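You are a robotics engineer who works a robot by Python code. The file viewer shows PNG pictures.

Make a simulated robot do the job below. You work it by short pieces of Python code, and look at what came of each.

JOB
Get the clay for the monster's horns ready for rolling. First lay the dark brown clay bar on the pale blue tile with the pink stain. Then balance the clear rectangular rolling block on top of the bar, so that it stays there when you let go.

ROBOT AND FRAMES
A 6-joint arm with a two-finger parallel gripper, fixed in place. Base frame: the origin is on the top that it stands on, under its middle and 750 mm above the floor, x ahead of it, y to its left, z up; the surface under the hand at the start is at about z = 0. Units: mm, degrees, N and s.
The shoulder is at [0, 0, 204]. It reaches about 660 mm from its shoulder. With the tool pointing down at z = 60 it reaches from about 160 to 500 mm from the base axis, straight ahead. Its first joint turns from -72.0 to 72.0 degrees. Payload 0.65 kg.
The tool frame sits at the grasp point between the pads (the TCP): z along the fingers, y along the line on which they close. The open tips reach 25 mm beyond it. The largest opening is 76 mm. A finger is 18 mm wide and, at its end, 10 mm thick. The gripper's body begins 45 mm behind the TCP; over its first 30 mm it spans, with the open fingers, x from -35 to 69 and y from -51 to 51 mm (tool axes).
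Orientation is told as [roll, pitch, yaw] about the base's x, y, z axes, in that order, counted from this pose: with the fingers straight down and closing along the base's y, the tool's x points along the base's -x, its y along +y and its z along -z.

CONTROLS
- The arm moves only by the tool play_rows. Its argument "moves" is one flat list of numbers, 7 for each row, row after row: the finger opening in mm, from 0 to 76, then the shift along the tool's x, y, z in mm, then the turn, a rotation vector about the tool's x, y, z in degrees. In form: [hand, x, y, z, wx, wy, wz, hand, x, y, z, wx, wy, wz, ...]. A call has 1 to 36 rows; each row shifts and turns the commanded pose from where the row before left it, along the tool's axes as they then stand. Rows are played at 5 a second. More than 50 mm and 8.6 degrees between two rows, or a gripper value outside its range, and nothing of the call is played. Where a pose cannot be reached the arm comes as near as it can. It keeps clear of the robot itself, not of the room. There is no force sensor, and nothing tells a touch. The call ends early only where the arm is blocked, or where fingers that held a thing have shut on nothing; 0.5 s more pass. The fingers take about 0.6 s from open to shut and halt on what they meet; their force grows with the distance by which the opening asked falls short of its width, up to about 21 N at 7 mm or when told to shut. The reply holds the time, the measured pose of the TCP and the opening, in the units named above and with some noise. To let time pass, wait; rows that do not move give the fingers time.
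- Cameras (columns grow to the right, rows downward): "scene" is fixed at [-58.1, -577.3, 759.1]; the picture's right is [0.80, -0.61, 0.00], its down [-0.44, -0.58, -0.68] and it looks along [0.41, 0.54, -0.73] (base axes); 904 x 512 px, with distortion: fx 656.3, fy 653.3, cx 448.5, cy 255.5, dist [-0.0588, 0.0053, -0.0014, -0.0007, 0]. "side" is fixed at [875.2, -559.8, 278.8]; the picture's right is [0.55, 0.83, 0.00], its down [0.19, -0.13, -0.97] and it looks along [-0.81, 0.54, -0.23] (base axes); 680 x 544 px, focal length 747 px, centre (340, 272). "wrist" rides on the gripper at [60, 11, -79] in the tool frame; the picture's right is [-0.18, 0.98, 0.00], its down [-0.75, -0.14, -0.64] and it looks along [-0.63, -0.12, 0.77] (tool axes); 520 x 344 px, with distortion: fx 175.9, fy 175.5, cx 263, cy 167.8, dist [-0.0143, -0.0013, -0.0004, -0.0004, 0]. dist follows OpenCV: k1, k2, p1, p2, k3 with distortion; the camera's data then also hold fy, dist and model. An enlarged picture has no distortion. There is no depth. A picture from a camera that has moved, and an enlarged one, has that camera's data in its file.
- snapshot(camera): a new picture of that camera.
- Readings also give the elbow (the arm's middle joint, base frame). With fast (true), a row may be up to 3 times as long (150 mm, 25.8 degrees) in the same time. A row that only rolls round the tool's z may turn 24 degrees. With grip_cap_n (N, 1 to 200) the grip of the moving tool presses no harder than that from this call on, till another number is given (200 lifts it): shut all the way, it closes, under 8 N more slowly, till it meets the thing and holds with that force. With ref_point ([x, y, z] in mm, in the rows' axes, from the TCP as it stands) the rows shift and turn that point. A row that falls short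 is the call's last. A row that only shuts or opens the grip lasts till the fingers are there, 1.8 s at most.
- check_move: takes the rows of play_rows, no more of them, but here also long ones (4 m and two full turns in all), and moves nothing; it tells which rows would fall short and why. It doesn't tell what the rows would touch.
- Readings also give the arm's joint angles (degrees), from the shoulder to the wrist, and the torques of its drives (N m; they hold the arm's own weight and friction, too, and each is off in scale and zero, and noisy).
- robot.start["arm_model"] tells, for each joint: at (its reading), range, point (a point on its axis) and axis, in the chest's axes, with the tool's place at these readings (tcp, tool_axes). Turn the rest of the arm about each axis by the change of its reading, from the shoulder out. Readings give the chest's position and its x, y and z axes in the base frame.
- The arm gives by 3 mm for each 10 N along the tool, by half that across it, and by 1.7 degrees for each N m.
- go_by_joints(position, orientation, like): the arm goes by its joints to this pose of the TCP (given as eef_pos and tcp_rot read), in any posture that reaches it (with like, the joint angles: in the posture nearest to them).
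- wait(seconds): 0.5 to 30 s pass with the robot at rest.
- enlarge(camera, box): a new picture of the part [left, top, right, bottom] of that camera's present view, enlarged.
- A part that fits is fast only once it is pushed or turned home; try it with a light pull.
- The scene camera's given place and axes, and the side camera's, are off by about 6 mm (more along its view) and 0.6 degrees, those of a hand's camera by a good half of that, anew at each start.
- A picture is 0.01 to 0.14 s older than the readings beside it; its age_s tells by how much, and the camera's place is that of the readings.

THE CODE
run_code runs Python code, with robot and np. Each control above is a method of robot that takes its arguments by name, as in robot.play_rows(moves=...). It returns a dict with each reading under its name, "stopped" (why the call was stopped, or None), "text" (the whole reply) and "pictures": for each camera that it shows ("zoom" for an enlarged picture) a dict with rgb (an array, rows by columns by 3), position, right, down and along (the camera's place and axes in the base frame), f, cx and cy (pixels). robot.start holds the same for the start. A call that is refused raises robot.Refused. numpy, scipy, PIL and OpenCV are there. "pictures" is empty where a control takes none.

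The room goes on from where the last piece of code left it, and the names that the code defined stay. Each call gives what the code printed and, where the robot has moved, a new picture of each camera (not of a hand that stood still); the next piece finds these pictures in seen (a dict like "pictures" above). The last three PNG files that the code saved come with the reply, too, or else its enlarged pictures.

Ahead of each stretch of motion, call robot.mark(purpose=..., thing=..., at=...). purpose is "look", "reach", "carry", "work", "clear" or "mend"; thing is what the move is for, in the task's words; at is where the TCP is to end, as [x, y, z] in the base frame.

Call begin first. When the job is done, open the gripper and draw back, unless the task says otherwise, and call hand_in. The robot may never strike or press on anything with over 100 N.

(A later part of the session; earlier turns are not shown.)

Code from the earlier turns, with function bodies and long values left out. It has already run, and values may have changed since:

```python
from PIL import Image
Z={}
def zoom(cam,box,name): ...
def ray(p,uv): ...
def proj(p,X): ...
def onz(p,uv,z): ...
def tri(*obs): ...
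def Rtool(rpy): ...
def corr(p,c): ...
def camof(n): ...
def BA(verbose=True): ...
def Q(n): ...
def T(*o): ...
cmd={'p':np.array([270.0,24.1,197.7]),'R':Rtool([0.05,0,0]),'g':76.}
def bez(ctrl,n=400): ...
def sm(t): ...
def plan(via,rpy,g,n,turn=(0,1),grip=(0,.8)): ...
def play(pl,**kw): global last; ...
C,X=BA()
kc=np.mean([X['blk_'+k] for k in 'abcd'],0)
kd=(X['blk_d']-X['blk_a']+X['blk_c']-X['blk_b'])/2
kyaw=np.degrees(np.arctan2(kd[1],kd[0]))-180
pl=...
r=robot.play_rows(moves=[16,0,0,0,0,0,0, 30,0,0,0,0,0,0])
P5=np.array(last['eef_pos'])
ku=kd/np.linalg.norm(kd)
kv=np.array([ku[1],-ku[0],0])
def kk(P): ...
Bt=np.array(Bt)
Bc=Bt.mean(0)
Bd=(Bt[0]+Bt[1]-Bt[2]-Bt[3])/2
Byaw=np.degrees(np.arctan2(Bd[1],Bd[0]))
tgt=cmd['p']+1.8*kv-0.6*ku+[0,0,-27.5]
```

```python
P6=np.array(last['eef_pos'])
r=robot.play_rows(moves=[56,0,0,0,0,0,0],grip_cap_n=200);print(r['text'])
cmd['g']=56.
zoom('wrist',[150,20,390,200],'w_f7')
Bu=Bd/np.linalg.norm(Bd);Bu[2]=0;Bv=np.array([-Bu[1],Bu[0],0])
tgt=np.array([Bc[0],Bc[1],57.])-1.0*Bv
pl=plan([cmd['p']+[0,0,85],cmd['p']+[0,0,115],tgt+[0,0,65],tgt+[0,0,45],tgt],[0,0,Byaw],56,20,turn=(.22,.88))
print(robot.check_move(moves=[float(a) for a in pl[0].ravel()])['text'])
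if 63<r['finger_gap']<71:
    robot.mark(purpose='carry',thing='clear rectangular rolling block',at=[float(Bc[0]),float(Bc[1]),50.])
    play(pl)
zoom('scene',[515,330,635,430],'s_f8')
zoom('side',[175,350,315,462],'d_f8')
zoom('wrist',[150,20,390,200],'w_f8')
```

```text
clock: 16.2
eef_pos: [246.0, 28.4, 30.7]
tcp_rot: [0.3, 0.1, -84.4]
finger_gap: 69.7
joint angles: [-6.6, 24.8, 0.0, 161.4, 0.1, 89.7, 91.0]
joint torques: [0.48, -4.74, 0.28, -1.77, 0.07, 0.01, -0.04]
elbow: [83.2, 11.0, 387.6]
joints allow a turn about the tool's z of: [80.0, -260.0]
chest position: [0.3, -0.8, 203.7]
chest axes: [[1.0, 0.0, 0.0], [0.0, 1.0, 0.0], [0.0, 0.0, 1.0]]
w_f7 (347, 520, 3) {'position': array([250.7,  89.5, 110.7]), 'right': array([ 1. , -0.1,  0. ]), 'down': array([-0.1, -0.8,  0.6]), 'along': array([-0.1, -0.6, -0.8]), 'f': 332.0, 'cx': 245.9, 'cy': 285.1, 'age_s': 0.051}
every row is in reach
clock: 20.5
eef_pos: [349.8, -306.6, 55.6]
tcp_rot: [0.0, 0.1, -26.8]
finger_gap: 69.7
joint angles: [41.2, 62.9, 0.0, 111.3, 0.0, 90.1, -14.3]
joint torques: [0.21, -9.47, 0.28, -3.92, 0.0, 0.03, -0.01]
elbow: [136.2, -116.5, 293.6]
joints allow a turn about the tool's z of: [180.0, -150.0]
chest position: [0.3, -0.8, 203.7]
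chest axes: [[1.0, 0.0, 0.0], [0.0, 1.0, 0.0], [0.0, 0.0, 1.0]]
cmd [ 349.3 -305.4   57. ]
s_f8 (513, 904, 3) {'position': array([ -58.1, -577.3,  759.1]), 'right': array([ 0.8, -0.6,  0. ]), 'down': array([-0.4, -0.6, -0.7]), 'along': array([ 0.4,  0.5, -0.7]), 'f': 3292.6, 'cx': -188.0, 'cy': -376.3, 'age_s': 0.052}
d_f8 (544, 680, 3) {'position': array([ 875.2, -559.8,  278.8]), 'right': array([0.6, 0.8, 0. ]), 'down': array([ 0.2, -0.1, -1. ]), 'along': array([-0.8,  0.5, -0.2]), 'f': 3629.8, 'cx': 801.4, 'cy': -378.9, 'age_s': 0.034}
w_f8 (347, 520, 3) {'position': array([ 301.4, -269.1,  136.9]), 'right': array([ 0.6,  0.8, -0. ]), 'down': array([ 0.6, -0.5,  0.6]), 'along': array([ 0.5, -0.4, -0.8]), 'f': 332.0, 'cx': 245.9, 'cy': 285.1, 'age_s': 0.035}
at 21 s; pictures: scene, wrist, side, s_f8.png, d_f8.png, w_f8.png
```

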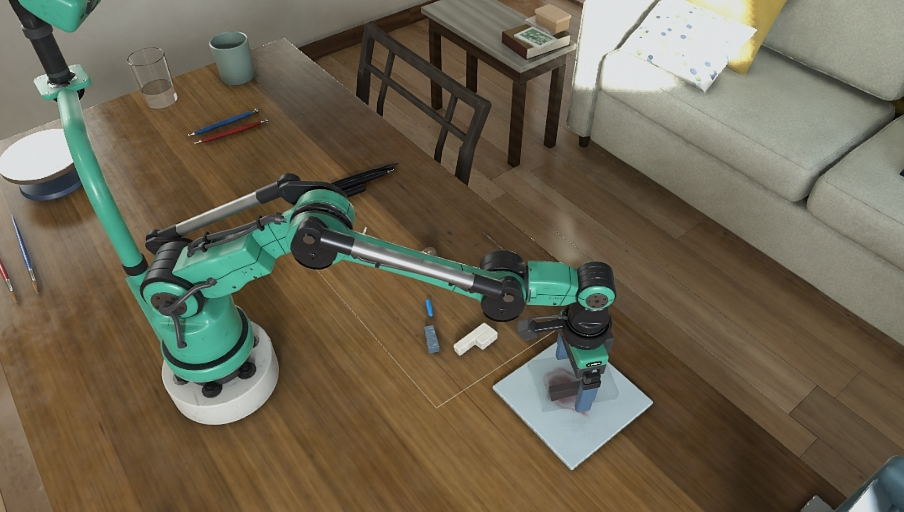

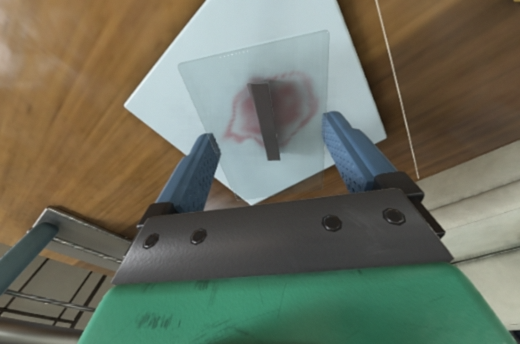

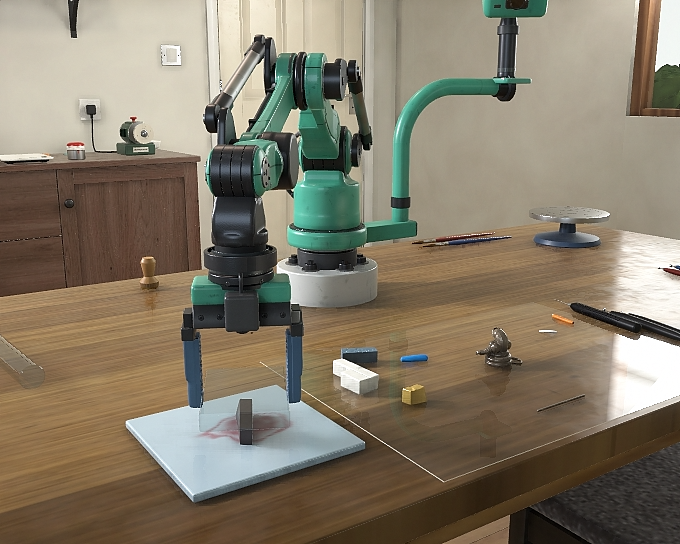

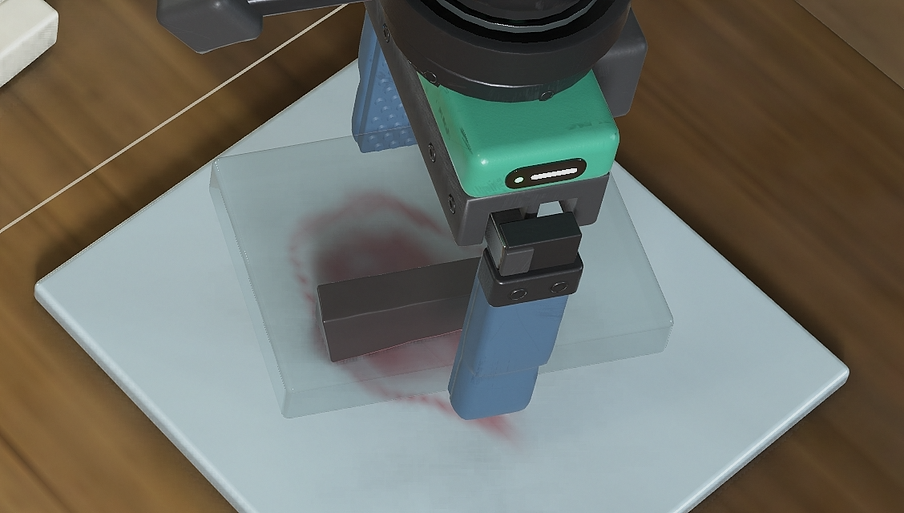

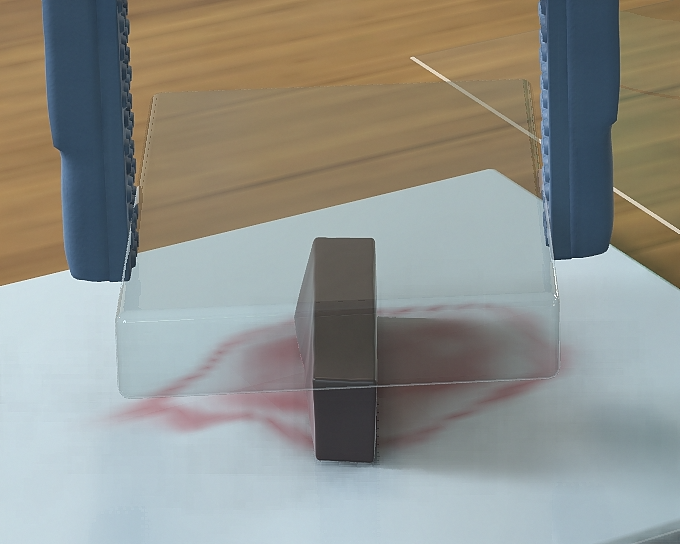

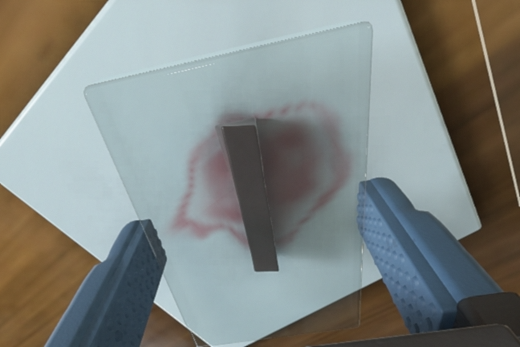

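```python
P8=np.array(last['eef_pos'])
def bb(P): return np.array([(P-Bc)@Bu,(P-Bc)@Bv,P[2]])
print('tcp',bb(P8))
K=[]
for nme,a,b in [('far R top',(674,320),(116,320)),('far R bot',(665,351),(119,399)),('near R top',(284,390),(153,94)),('near L top',(213,158),(528,80))]:
    P,e=T(('s_f8',a),('d_f8',b));print(nme,bb(P),e)
for uv in [(116,320),(560,298),(153,94),(528,80)]: print(bb(onz(Q('d_f8'),uv,41.7)))
for uv in [(119,399),(559,377)]: print(bb(onz(Q('d_f8'),uv,27.7)))
a=Z['w_f7']['rgb'];b=Z['w_f8']['rgb']
Image.fromarray(np.hstack([a,b])).save('cmp.png')
```

```text
tcp [ 1.  -1.8 55.6]
far R top [ 48.5 -34.6  42.9] [0.3 0.3]
far R bot [ 48.4 -34.9  29.4] [0. 0.]
near R top [-51.7 -33.9  42.7] [0.2 0.2]
near L top [-50.1  34.6  42.7] [0.2 0.2]
[ 46.1 -35.   41.7]
[46.5 34.7 41.7]
[-54.1 -34.2  41.7]
[-52.6  34.5  41.7]
[ 44.9 -35.2  27.7]
[45.6 34.4 27.7]
at 21 s; pictures: cmp.png
```

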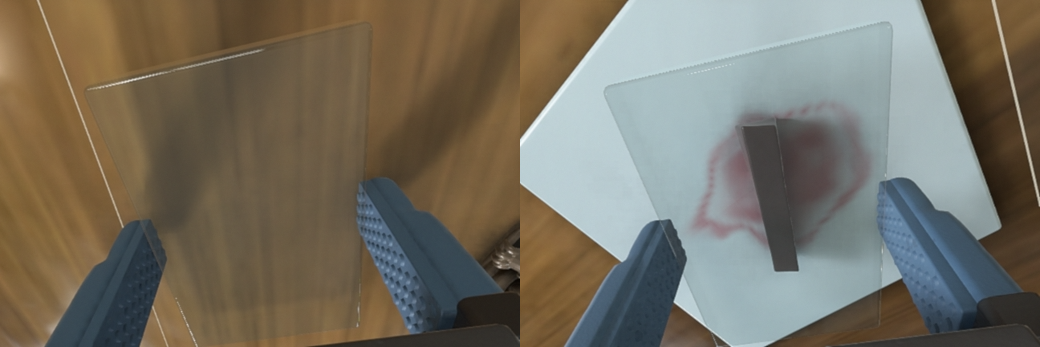

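```python
tgt=cmd['p']+[0,0,-6.9]-0.6*Bv+0.6*Bu
robot.mark(purpose='carry',thing='clear rectangular rolling block',at=[float(a) for a in tgt])
play(plan([tgt+[0,0,5],tgt],None,56,5))
print(bb(np.array(last['eef_pos'])))
zoom('scene',[515,330,635,430],'s_f9')
zoom('side',[175,350,315,462],'d_f9')
zoom('wrist',[150,20,390,200],'w_f9')
```

```text
clock: 21.8
eef_pos: [350.4, -305.9, 50.0]
tcp_rot: [0.0, 0.1, -26.8]
finger_gap: 69.7
joint angles: [41.2, 64.0, 0.0, 112.1, 0.0, 90.1, -14.3]
joint torques: [0.12, -9.06, 0.21, -3.7, -0.01, 0.01, -0.02]
elbow: [137.1, -118.9, 293.1]
joints allow a turn about the tool's z of: [180.0, -150.0]
chest position: [0.3, -0.8, 203.7]
chest axes: [[1.0, 0.0, 0.0], [0.0, 1.0, 0.0], [0.0, 0.0, 1.0]]
cmd [ 349.5 -306.2   50.1]
[ 1.2 -0.9 50. ]
s_f9 (513, 904, 3) {'position': array([ -58.1, -577.3,  759.1]), 'right': array([ 0.8, -0.6,  0. ]), 'down': array([-0.4, -0.6, -0.7]), 'along': array([ 0.4,  0.5, -0.7]), 'f': 3292.6, 'cx': -188.0, 'cy': -376.3, 'age_s': 0.024}
d_f9 (544, 680, 3) {'position': array([ 875.2, -559.8,  278.8]), 'right': array([0.6, 0.8, 0. ]), 'down': array([ 0.2, -0.1, -1. ]), 'along': array([-0.8,  0.5, -0.2]), 'f': 3629.8, 'cx': 801.4, 'cy': -378.9, 'age_s': 0.039}
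w_f9 (347, 520, 3) {'position': array([ 300.5, -268.7,  131.2]), 'right': array([ 0.6,  0.8, -0. ]), 'down': array([ 0.6, -0.5,  0.6]), 'along': array([ 0.5, -0.4, -0.8]), 'f': 332.0, 'cx': 245.9, 'cy': 285.1, 'age_s': 0.04}
at 22 s; pictures: scene, wrist, side, s_f9.png, d_f9.png, w_f9.png
```

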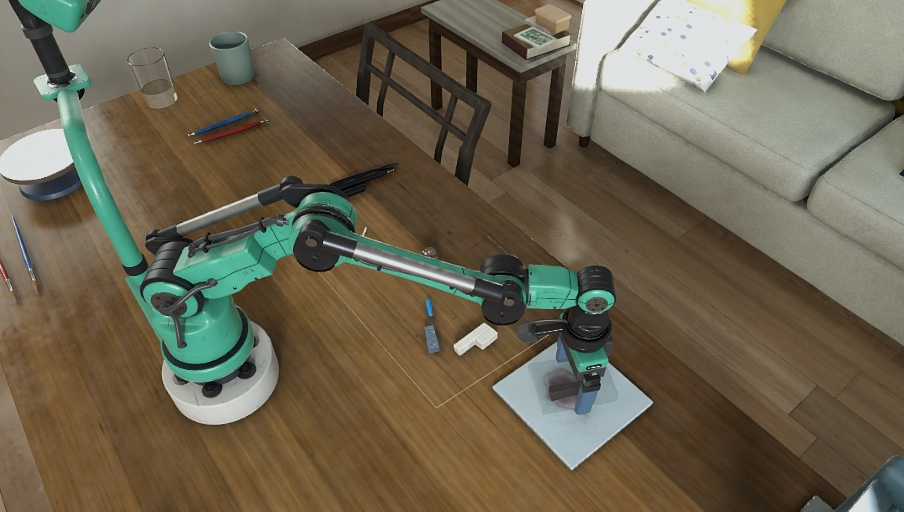

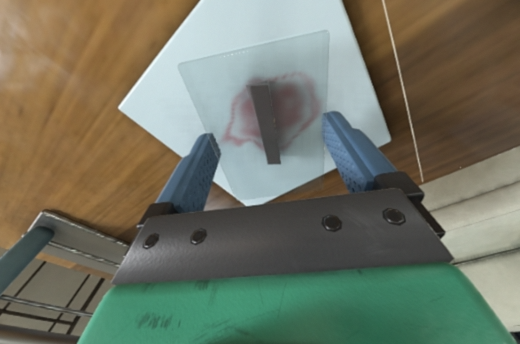

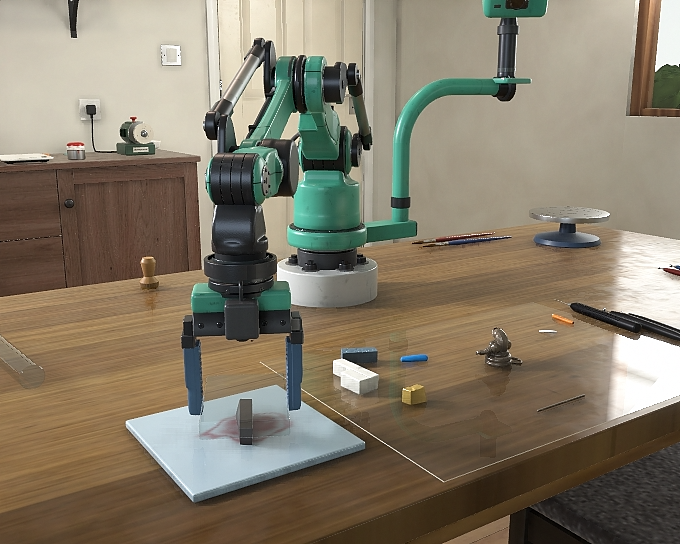

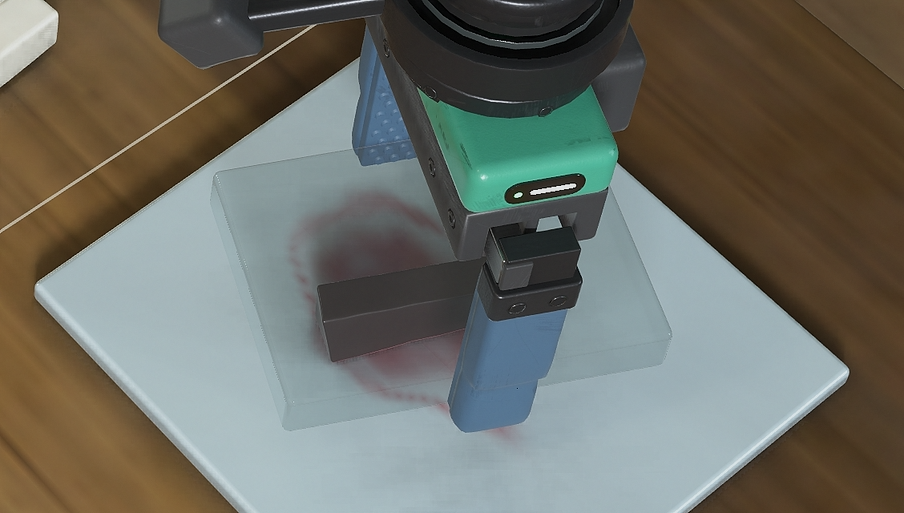

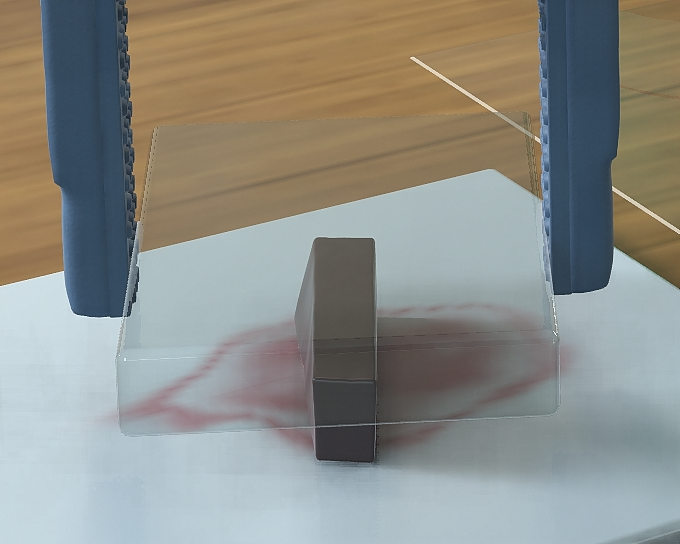

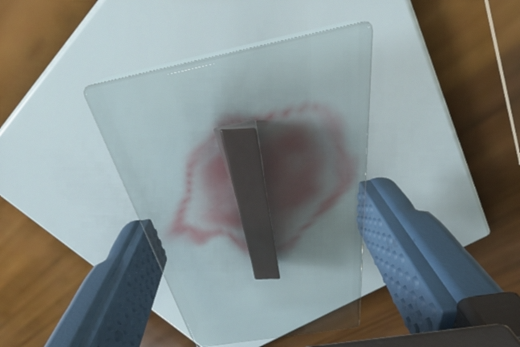

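```python
for nme,a,b in [('far R top',(672,334),(117,357)),('far R bot',(663,364),(120,436)),('near R top',(284,403),(154,125)),('near L top',(214,172),(528,112))]:
    P,e=T(('s_f9',a),('d_f9',b));print(nme,bb(P),e)
for uv in [(117,357),(560,335),(154,125),(528,112)]: print(bb(onz(Q('d_f9'),uv,36.3)))
print([bb(P) for P in Bt])
zoom('side',[190,410,250,450],'d_c9')
zoom('scene',[595,380,635,420],'s_c9')
```

```text
far R top [ 49.  -34.8  36.8] [0.2 0.2]
far R bot [ 49.  -35.   23.3] [0. 0.]
near R top [-51.2 -34.1  36.8] [0.1 0.1]
near L top [-49.4  34.4  36.7] [0.1 0.1]
[ 48.  -35.   36.3]
[48.6 34.5 36.3]
[-52.4 -34.2  36.3]
[-50.2  34.3  36.3]
[array([28.8, -5.1, 21.8]), array([30.7,  5.1, 21.8]), array([-30.5,  -5.4,  21.7]), array([-29. ,   5.4,  21.7])]
d_c9 (544, 680, 3) {'position': array([ 875.2, -559.8,  278.8]), 'right': array([0.6, 0.8, 0. ]), 'down': array([ 0.2, -0.1, -1. ]), 'along': array([-0.8,  0.5, -0.2]), 'f': 8469.6, 'cx': 1700.0, 'cy': -1518.7, 'age_s': 0.039}
s_c9 (513, 904, 3) {'position': array([ -58.1, -577.3,  759.1]), 'right': array([ 0.8, -0.6,  0. ]), 'down': array([-0.4, -0.6, -0.7]), 'along': array([ 0.4,  0.5, -0.7]), 'f': 8177.6, 'cx': -1640.2, 'cy': -1568.2, 'age_s': 0.024}
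at 22 s; pictures: d_c9.png, s_c9.png
```

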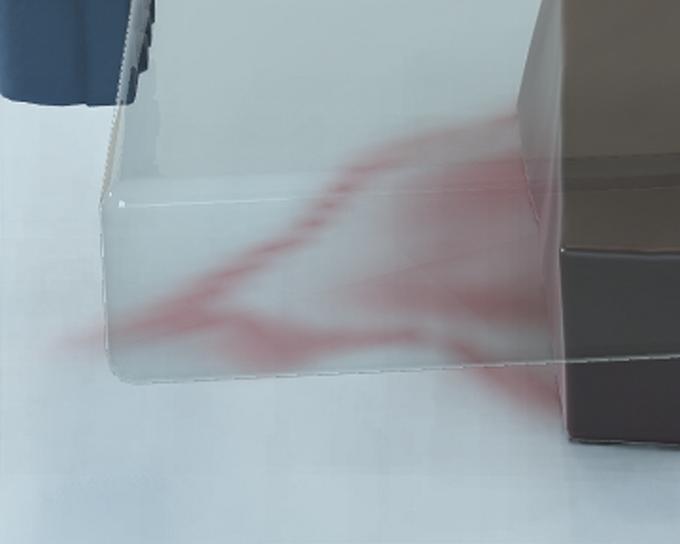

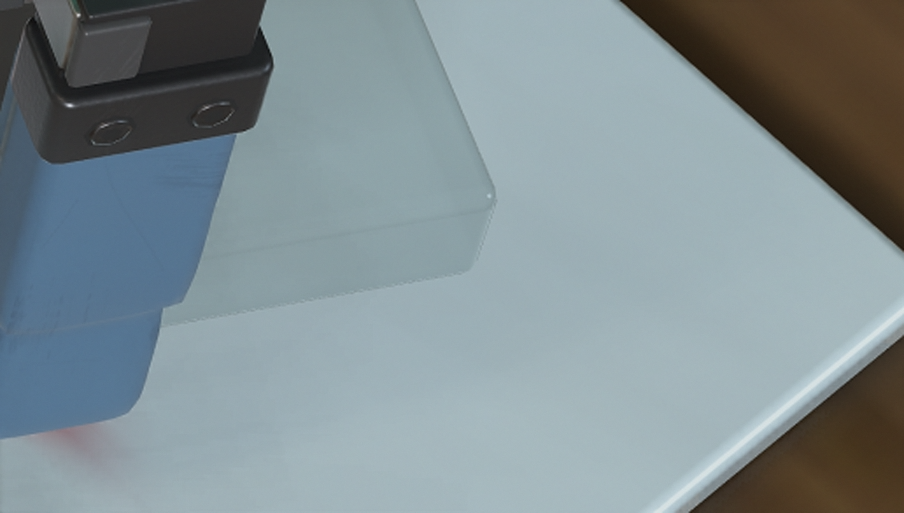

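```python
robot.mark(purpose='clear',thing='clear rectangular rolling block',at=[float(a) for a in cmd['p']])
last=robot.play_rows(moves=[67,0,0,0,0,0,0, 71,0,0,0,0,0,0, 76,0,0,0,0,0,0]);print(last['text']);cmd['g']=76.
zoom('scene',[515,330,635,430],'s_f10')
zoom('side',[175,350,315,462],'d_f10')
zoom('wrist',[150,20,390,200],'w_f10')
```

```text
clock: 22.6
eef_pos: [350.4, -306.0, 49.8]
tcp_rot: [0.0, 0.1, -26.5]
finger_gap: 75.9
joint angles: [41.2, 64.0, 0.0, 112.1, 0.0, 90.1, -14.6]
joint torques: [0.11, -9.12, 0.17, -3.61, -0.02, 0.01, -0.02]
elbow: [137.1, -118.9, 293.1]
joints allow a turn about the tool's z of: [180.0, -150.0]
chest position: [0.3, -0.8, 203.7]
chest axes: [[1.0, 0.0, 0.0], [0.0, 1.0, 0.0], [0.0, 0.0, 1.0]]
s_f10 (513, 904, 3) {'position': array([ -58.1, -577.3,  759.1]), 'right': array([ 0.8, -0.6,  0. ]), 'down': array([-0.4, -0.6, -0.7]), 'along': array([ 0.4,  0.5, -0.7]), 'f': 3292.6, 'cx': -188.0, 'cy': -376.3, 'age_s': 0.027}
d_f10 (544, 680, 3) {'position': array([ 875.2, -559.8,  278.8]), 'right': array([0.6, 0.8, 0. ]), 'down': array([ 0.2, -0.1, -1. ]), 'along': array([-0.8,  0.5, -0.2]), 'f': 3629.8, 'cx': 801.4, 'cy': -378.9, 'age_s': 0.042}
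w_f10 (347, 520, 3) {'position': array([ 301.5, -268.5,  130.1]), 'right': array([ 0.6,  0.8, -0. ]), 'down': array([ 0.6, -0.5,  0.6]), 'along': array([ 0.5, -0.4, -0.8]), 'f': 332.0, 'cx': 245.9, 'cy': 285.1, 'age_s': 0.043}
at 23 s; pictures: scene, wrist, side, s_f10.png, d_f10.png, w_f10.png
```

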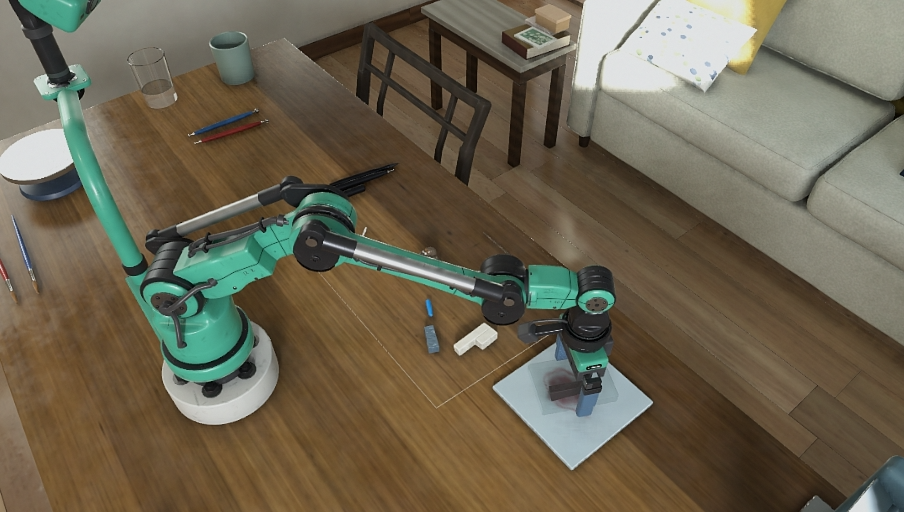

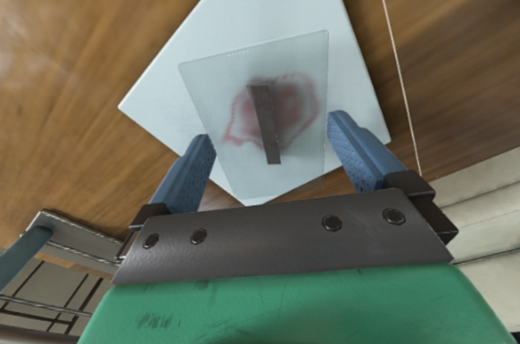

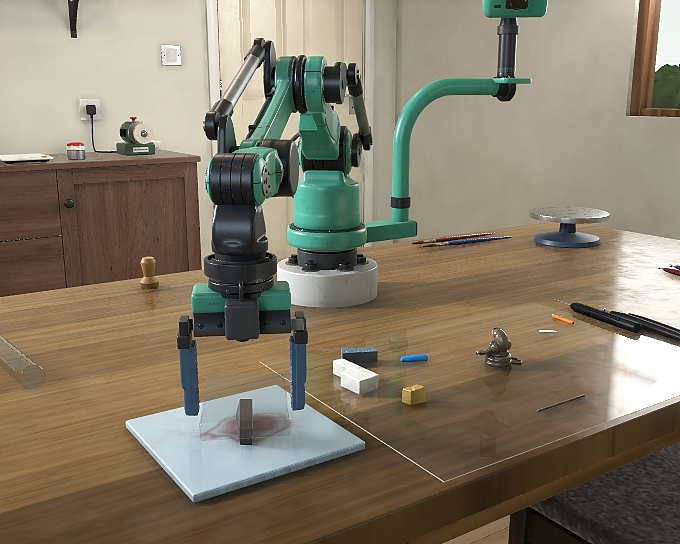

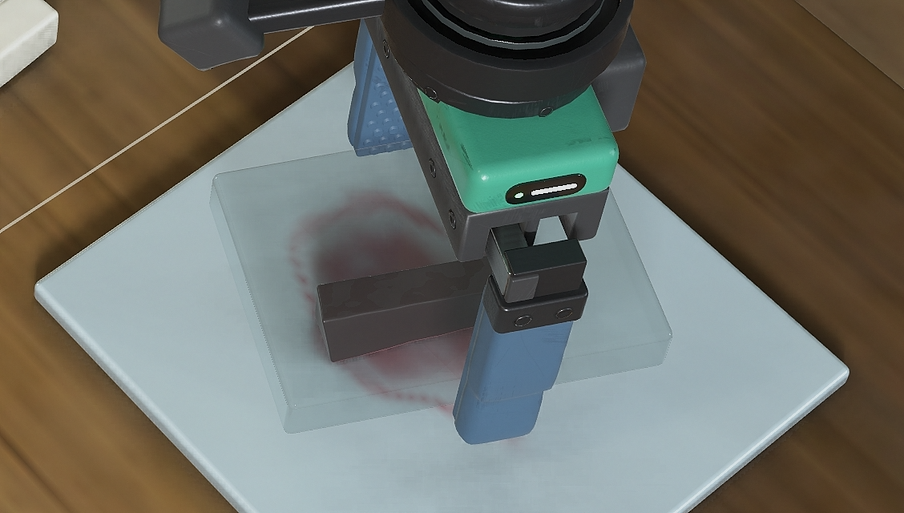

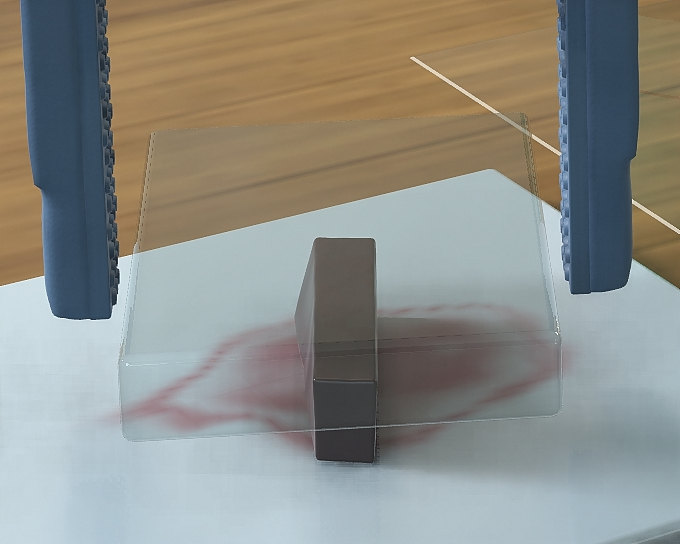

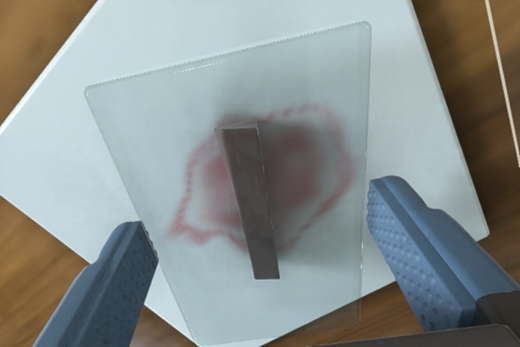

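```python
tgt=cmd['p']+np.array([-22,19,115])
pl=plan([cmd['p']+[0,0,50],cmd['p']+[0,0,80],tgt],None,76,11)
print(robot.check_move(moves=[float(a) for a in pl[0].ravel()])['text'])
robot.mark(purpose='clear',thing='clear rectangular rolling block',at=[float(a) for a in tgt])
play(pl)
zoom('side',[175,350,315,462],'d_f11')
robot.wait(seconds=3)
zoom('side',[175,350,315,462],'d_f12')
zoom('scene',[515,330,635,430],'s_f12')
```

```text
every row is in reach
clock: 25.1
eef_pos: [327.4, -287.2, 165.0]
tcp_rot: [0.0, 0.0, -26.5]
finger_gap: 75.9
joint angles: [41.3, 42.8, 0.0, 95.6, 0.0, 90.0, -14.7]
joint torques: [0.43, -8.11, 0.28, -3.89, -0.02, 0.04, -0.05]
elbow: [100.8, -92.3, 349.1]
joints allow a turn about the tool's z of: [180.0, -150.0]
chest position: [0.3, -0.8, 203.7]
chest axes: [[1.0, 0.0, 0.0], [0.0, 1.0, 0.0], [0.0, 0.0, 1.0]]
cmd [ 327.5 -287.2  165.1]
d_f11 (544, 680, 3) {'position': array([ 875.2, -559.8,  278.8]), 'right': array([0.6, 0.8, 0. ]), 'down': array([ 0.2, -0.1, -1. ]), 'along': array([-0.8,  0.5, -0.2]), 'f': 3629.8, 'cx': 801.4, 'cy': -378.9, 'age_s': 0.052}
d_f12 (544, 680, 3) {'position': array([ 875.2, -559.8,  278.8]), 'right': array([0.6, 0.8, 0. ]), 'down': array([ 0.2, -0.1, -1. ]), 'along': array([-0.8,  0.5, -0.2]), 'f': 3629.8, 'cx': 801.4, 'cy': -378.9, 'age_s': 0.03}
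s_f12 (513, 904, 3) {'position': array([ -58.1, -577.3,  759.1]), 'right': array([ 0.8, -0.6,  0. ]), 'down': array([-0.4, -0.6, -0.7]), 'along': array([ 0.4,  0.5, -0.7]), 'f': 3292.6, 'cx': -188.0, 'cy': -376.3, 'age_s': 0.049}
at 28 s; pictures: scene, wrist, side, d_f11.png, d_f12.png, s_f12.png
```

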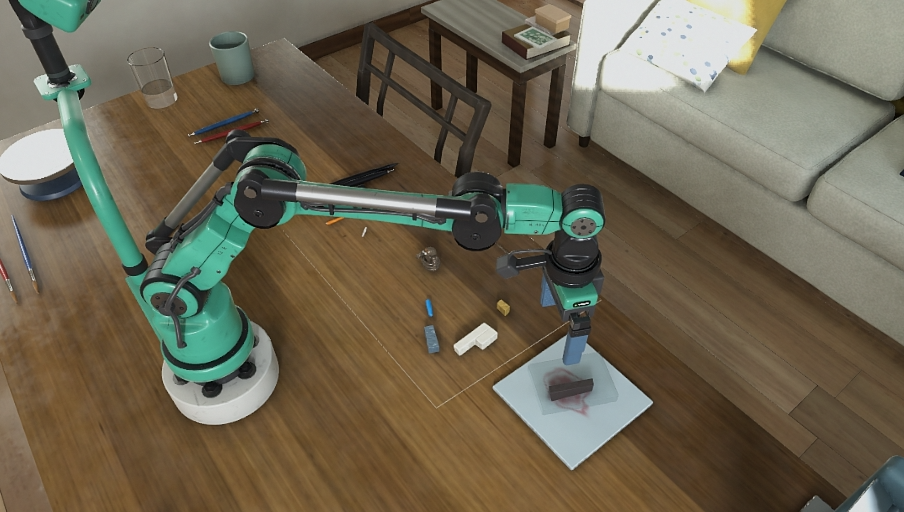

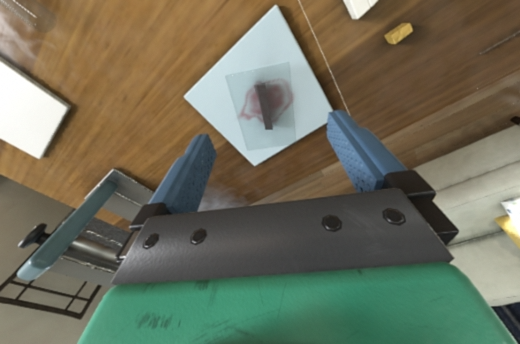

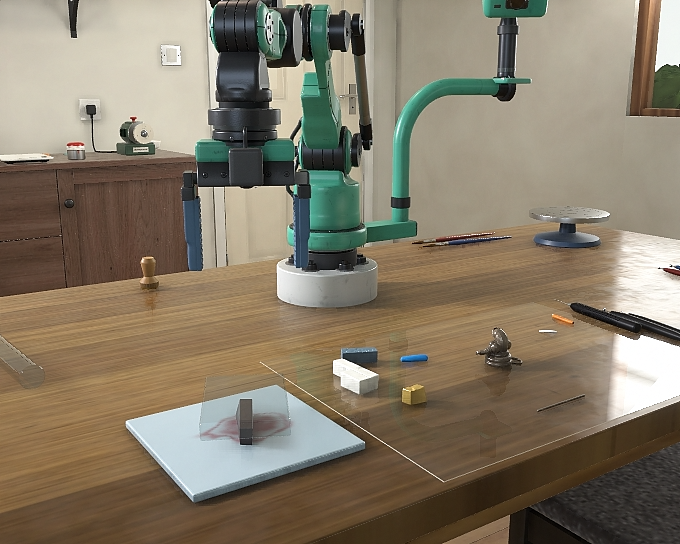

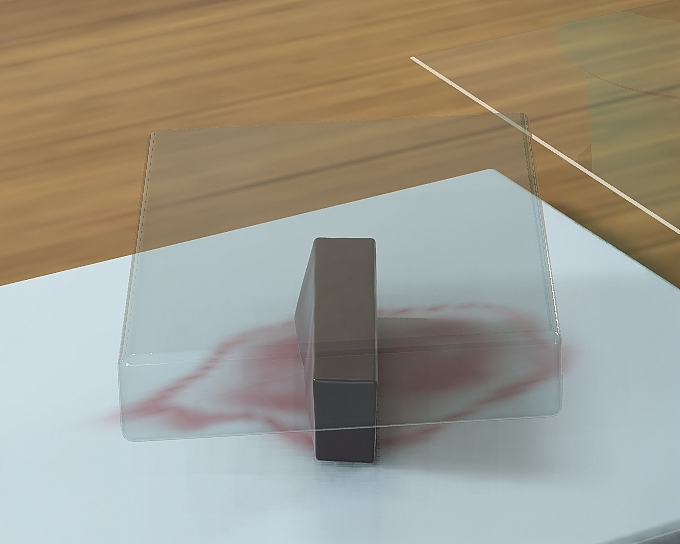

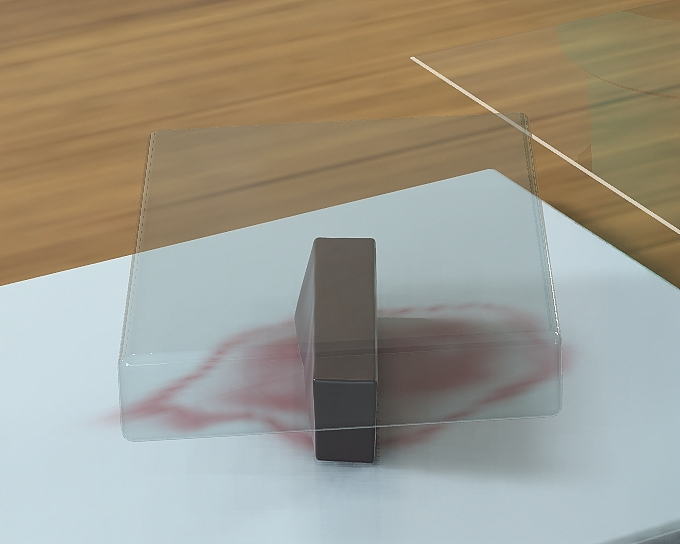

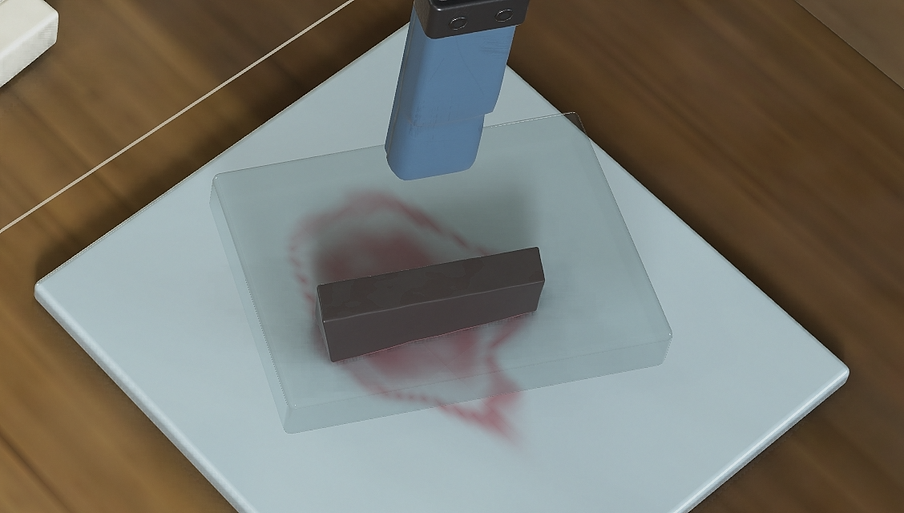

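Request:
hand_in()

```text
Handed in.
```

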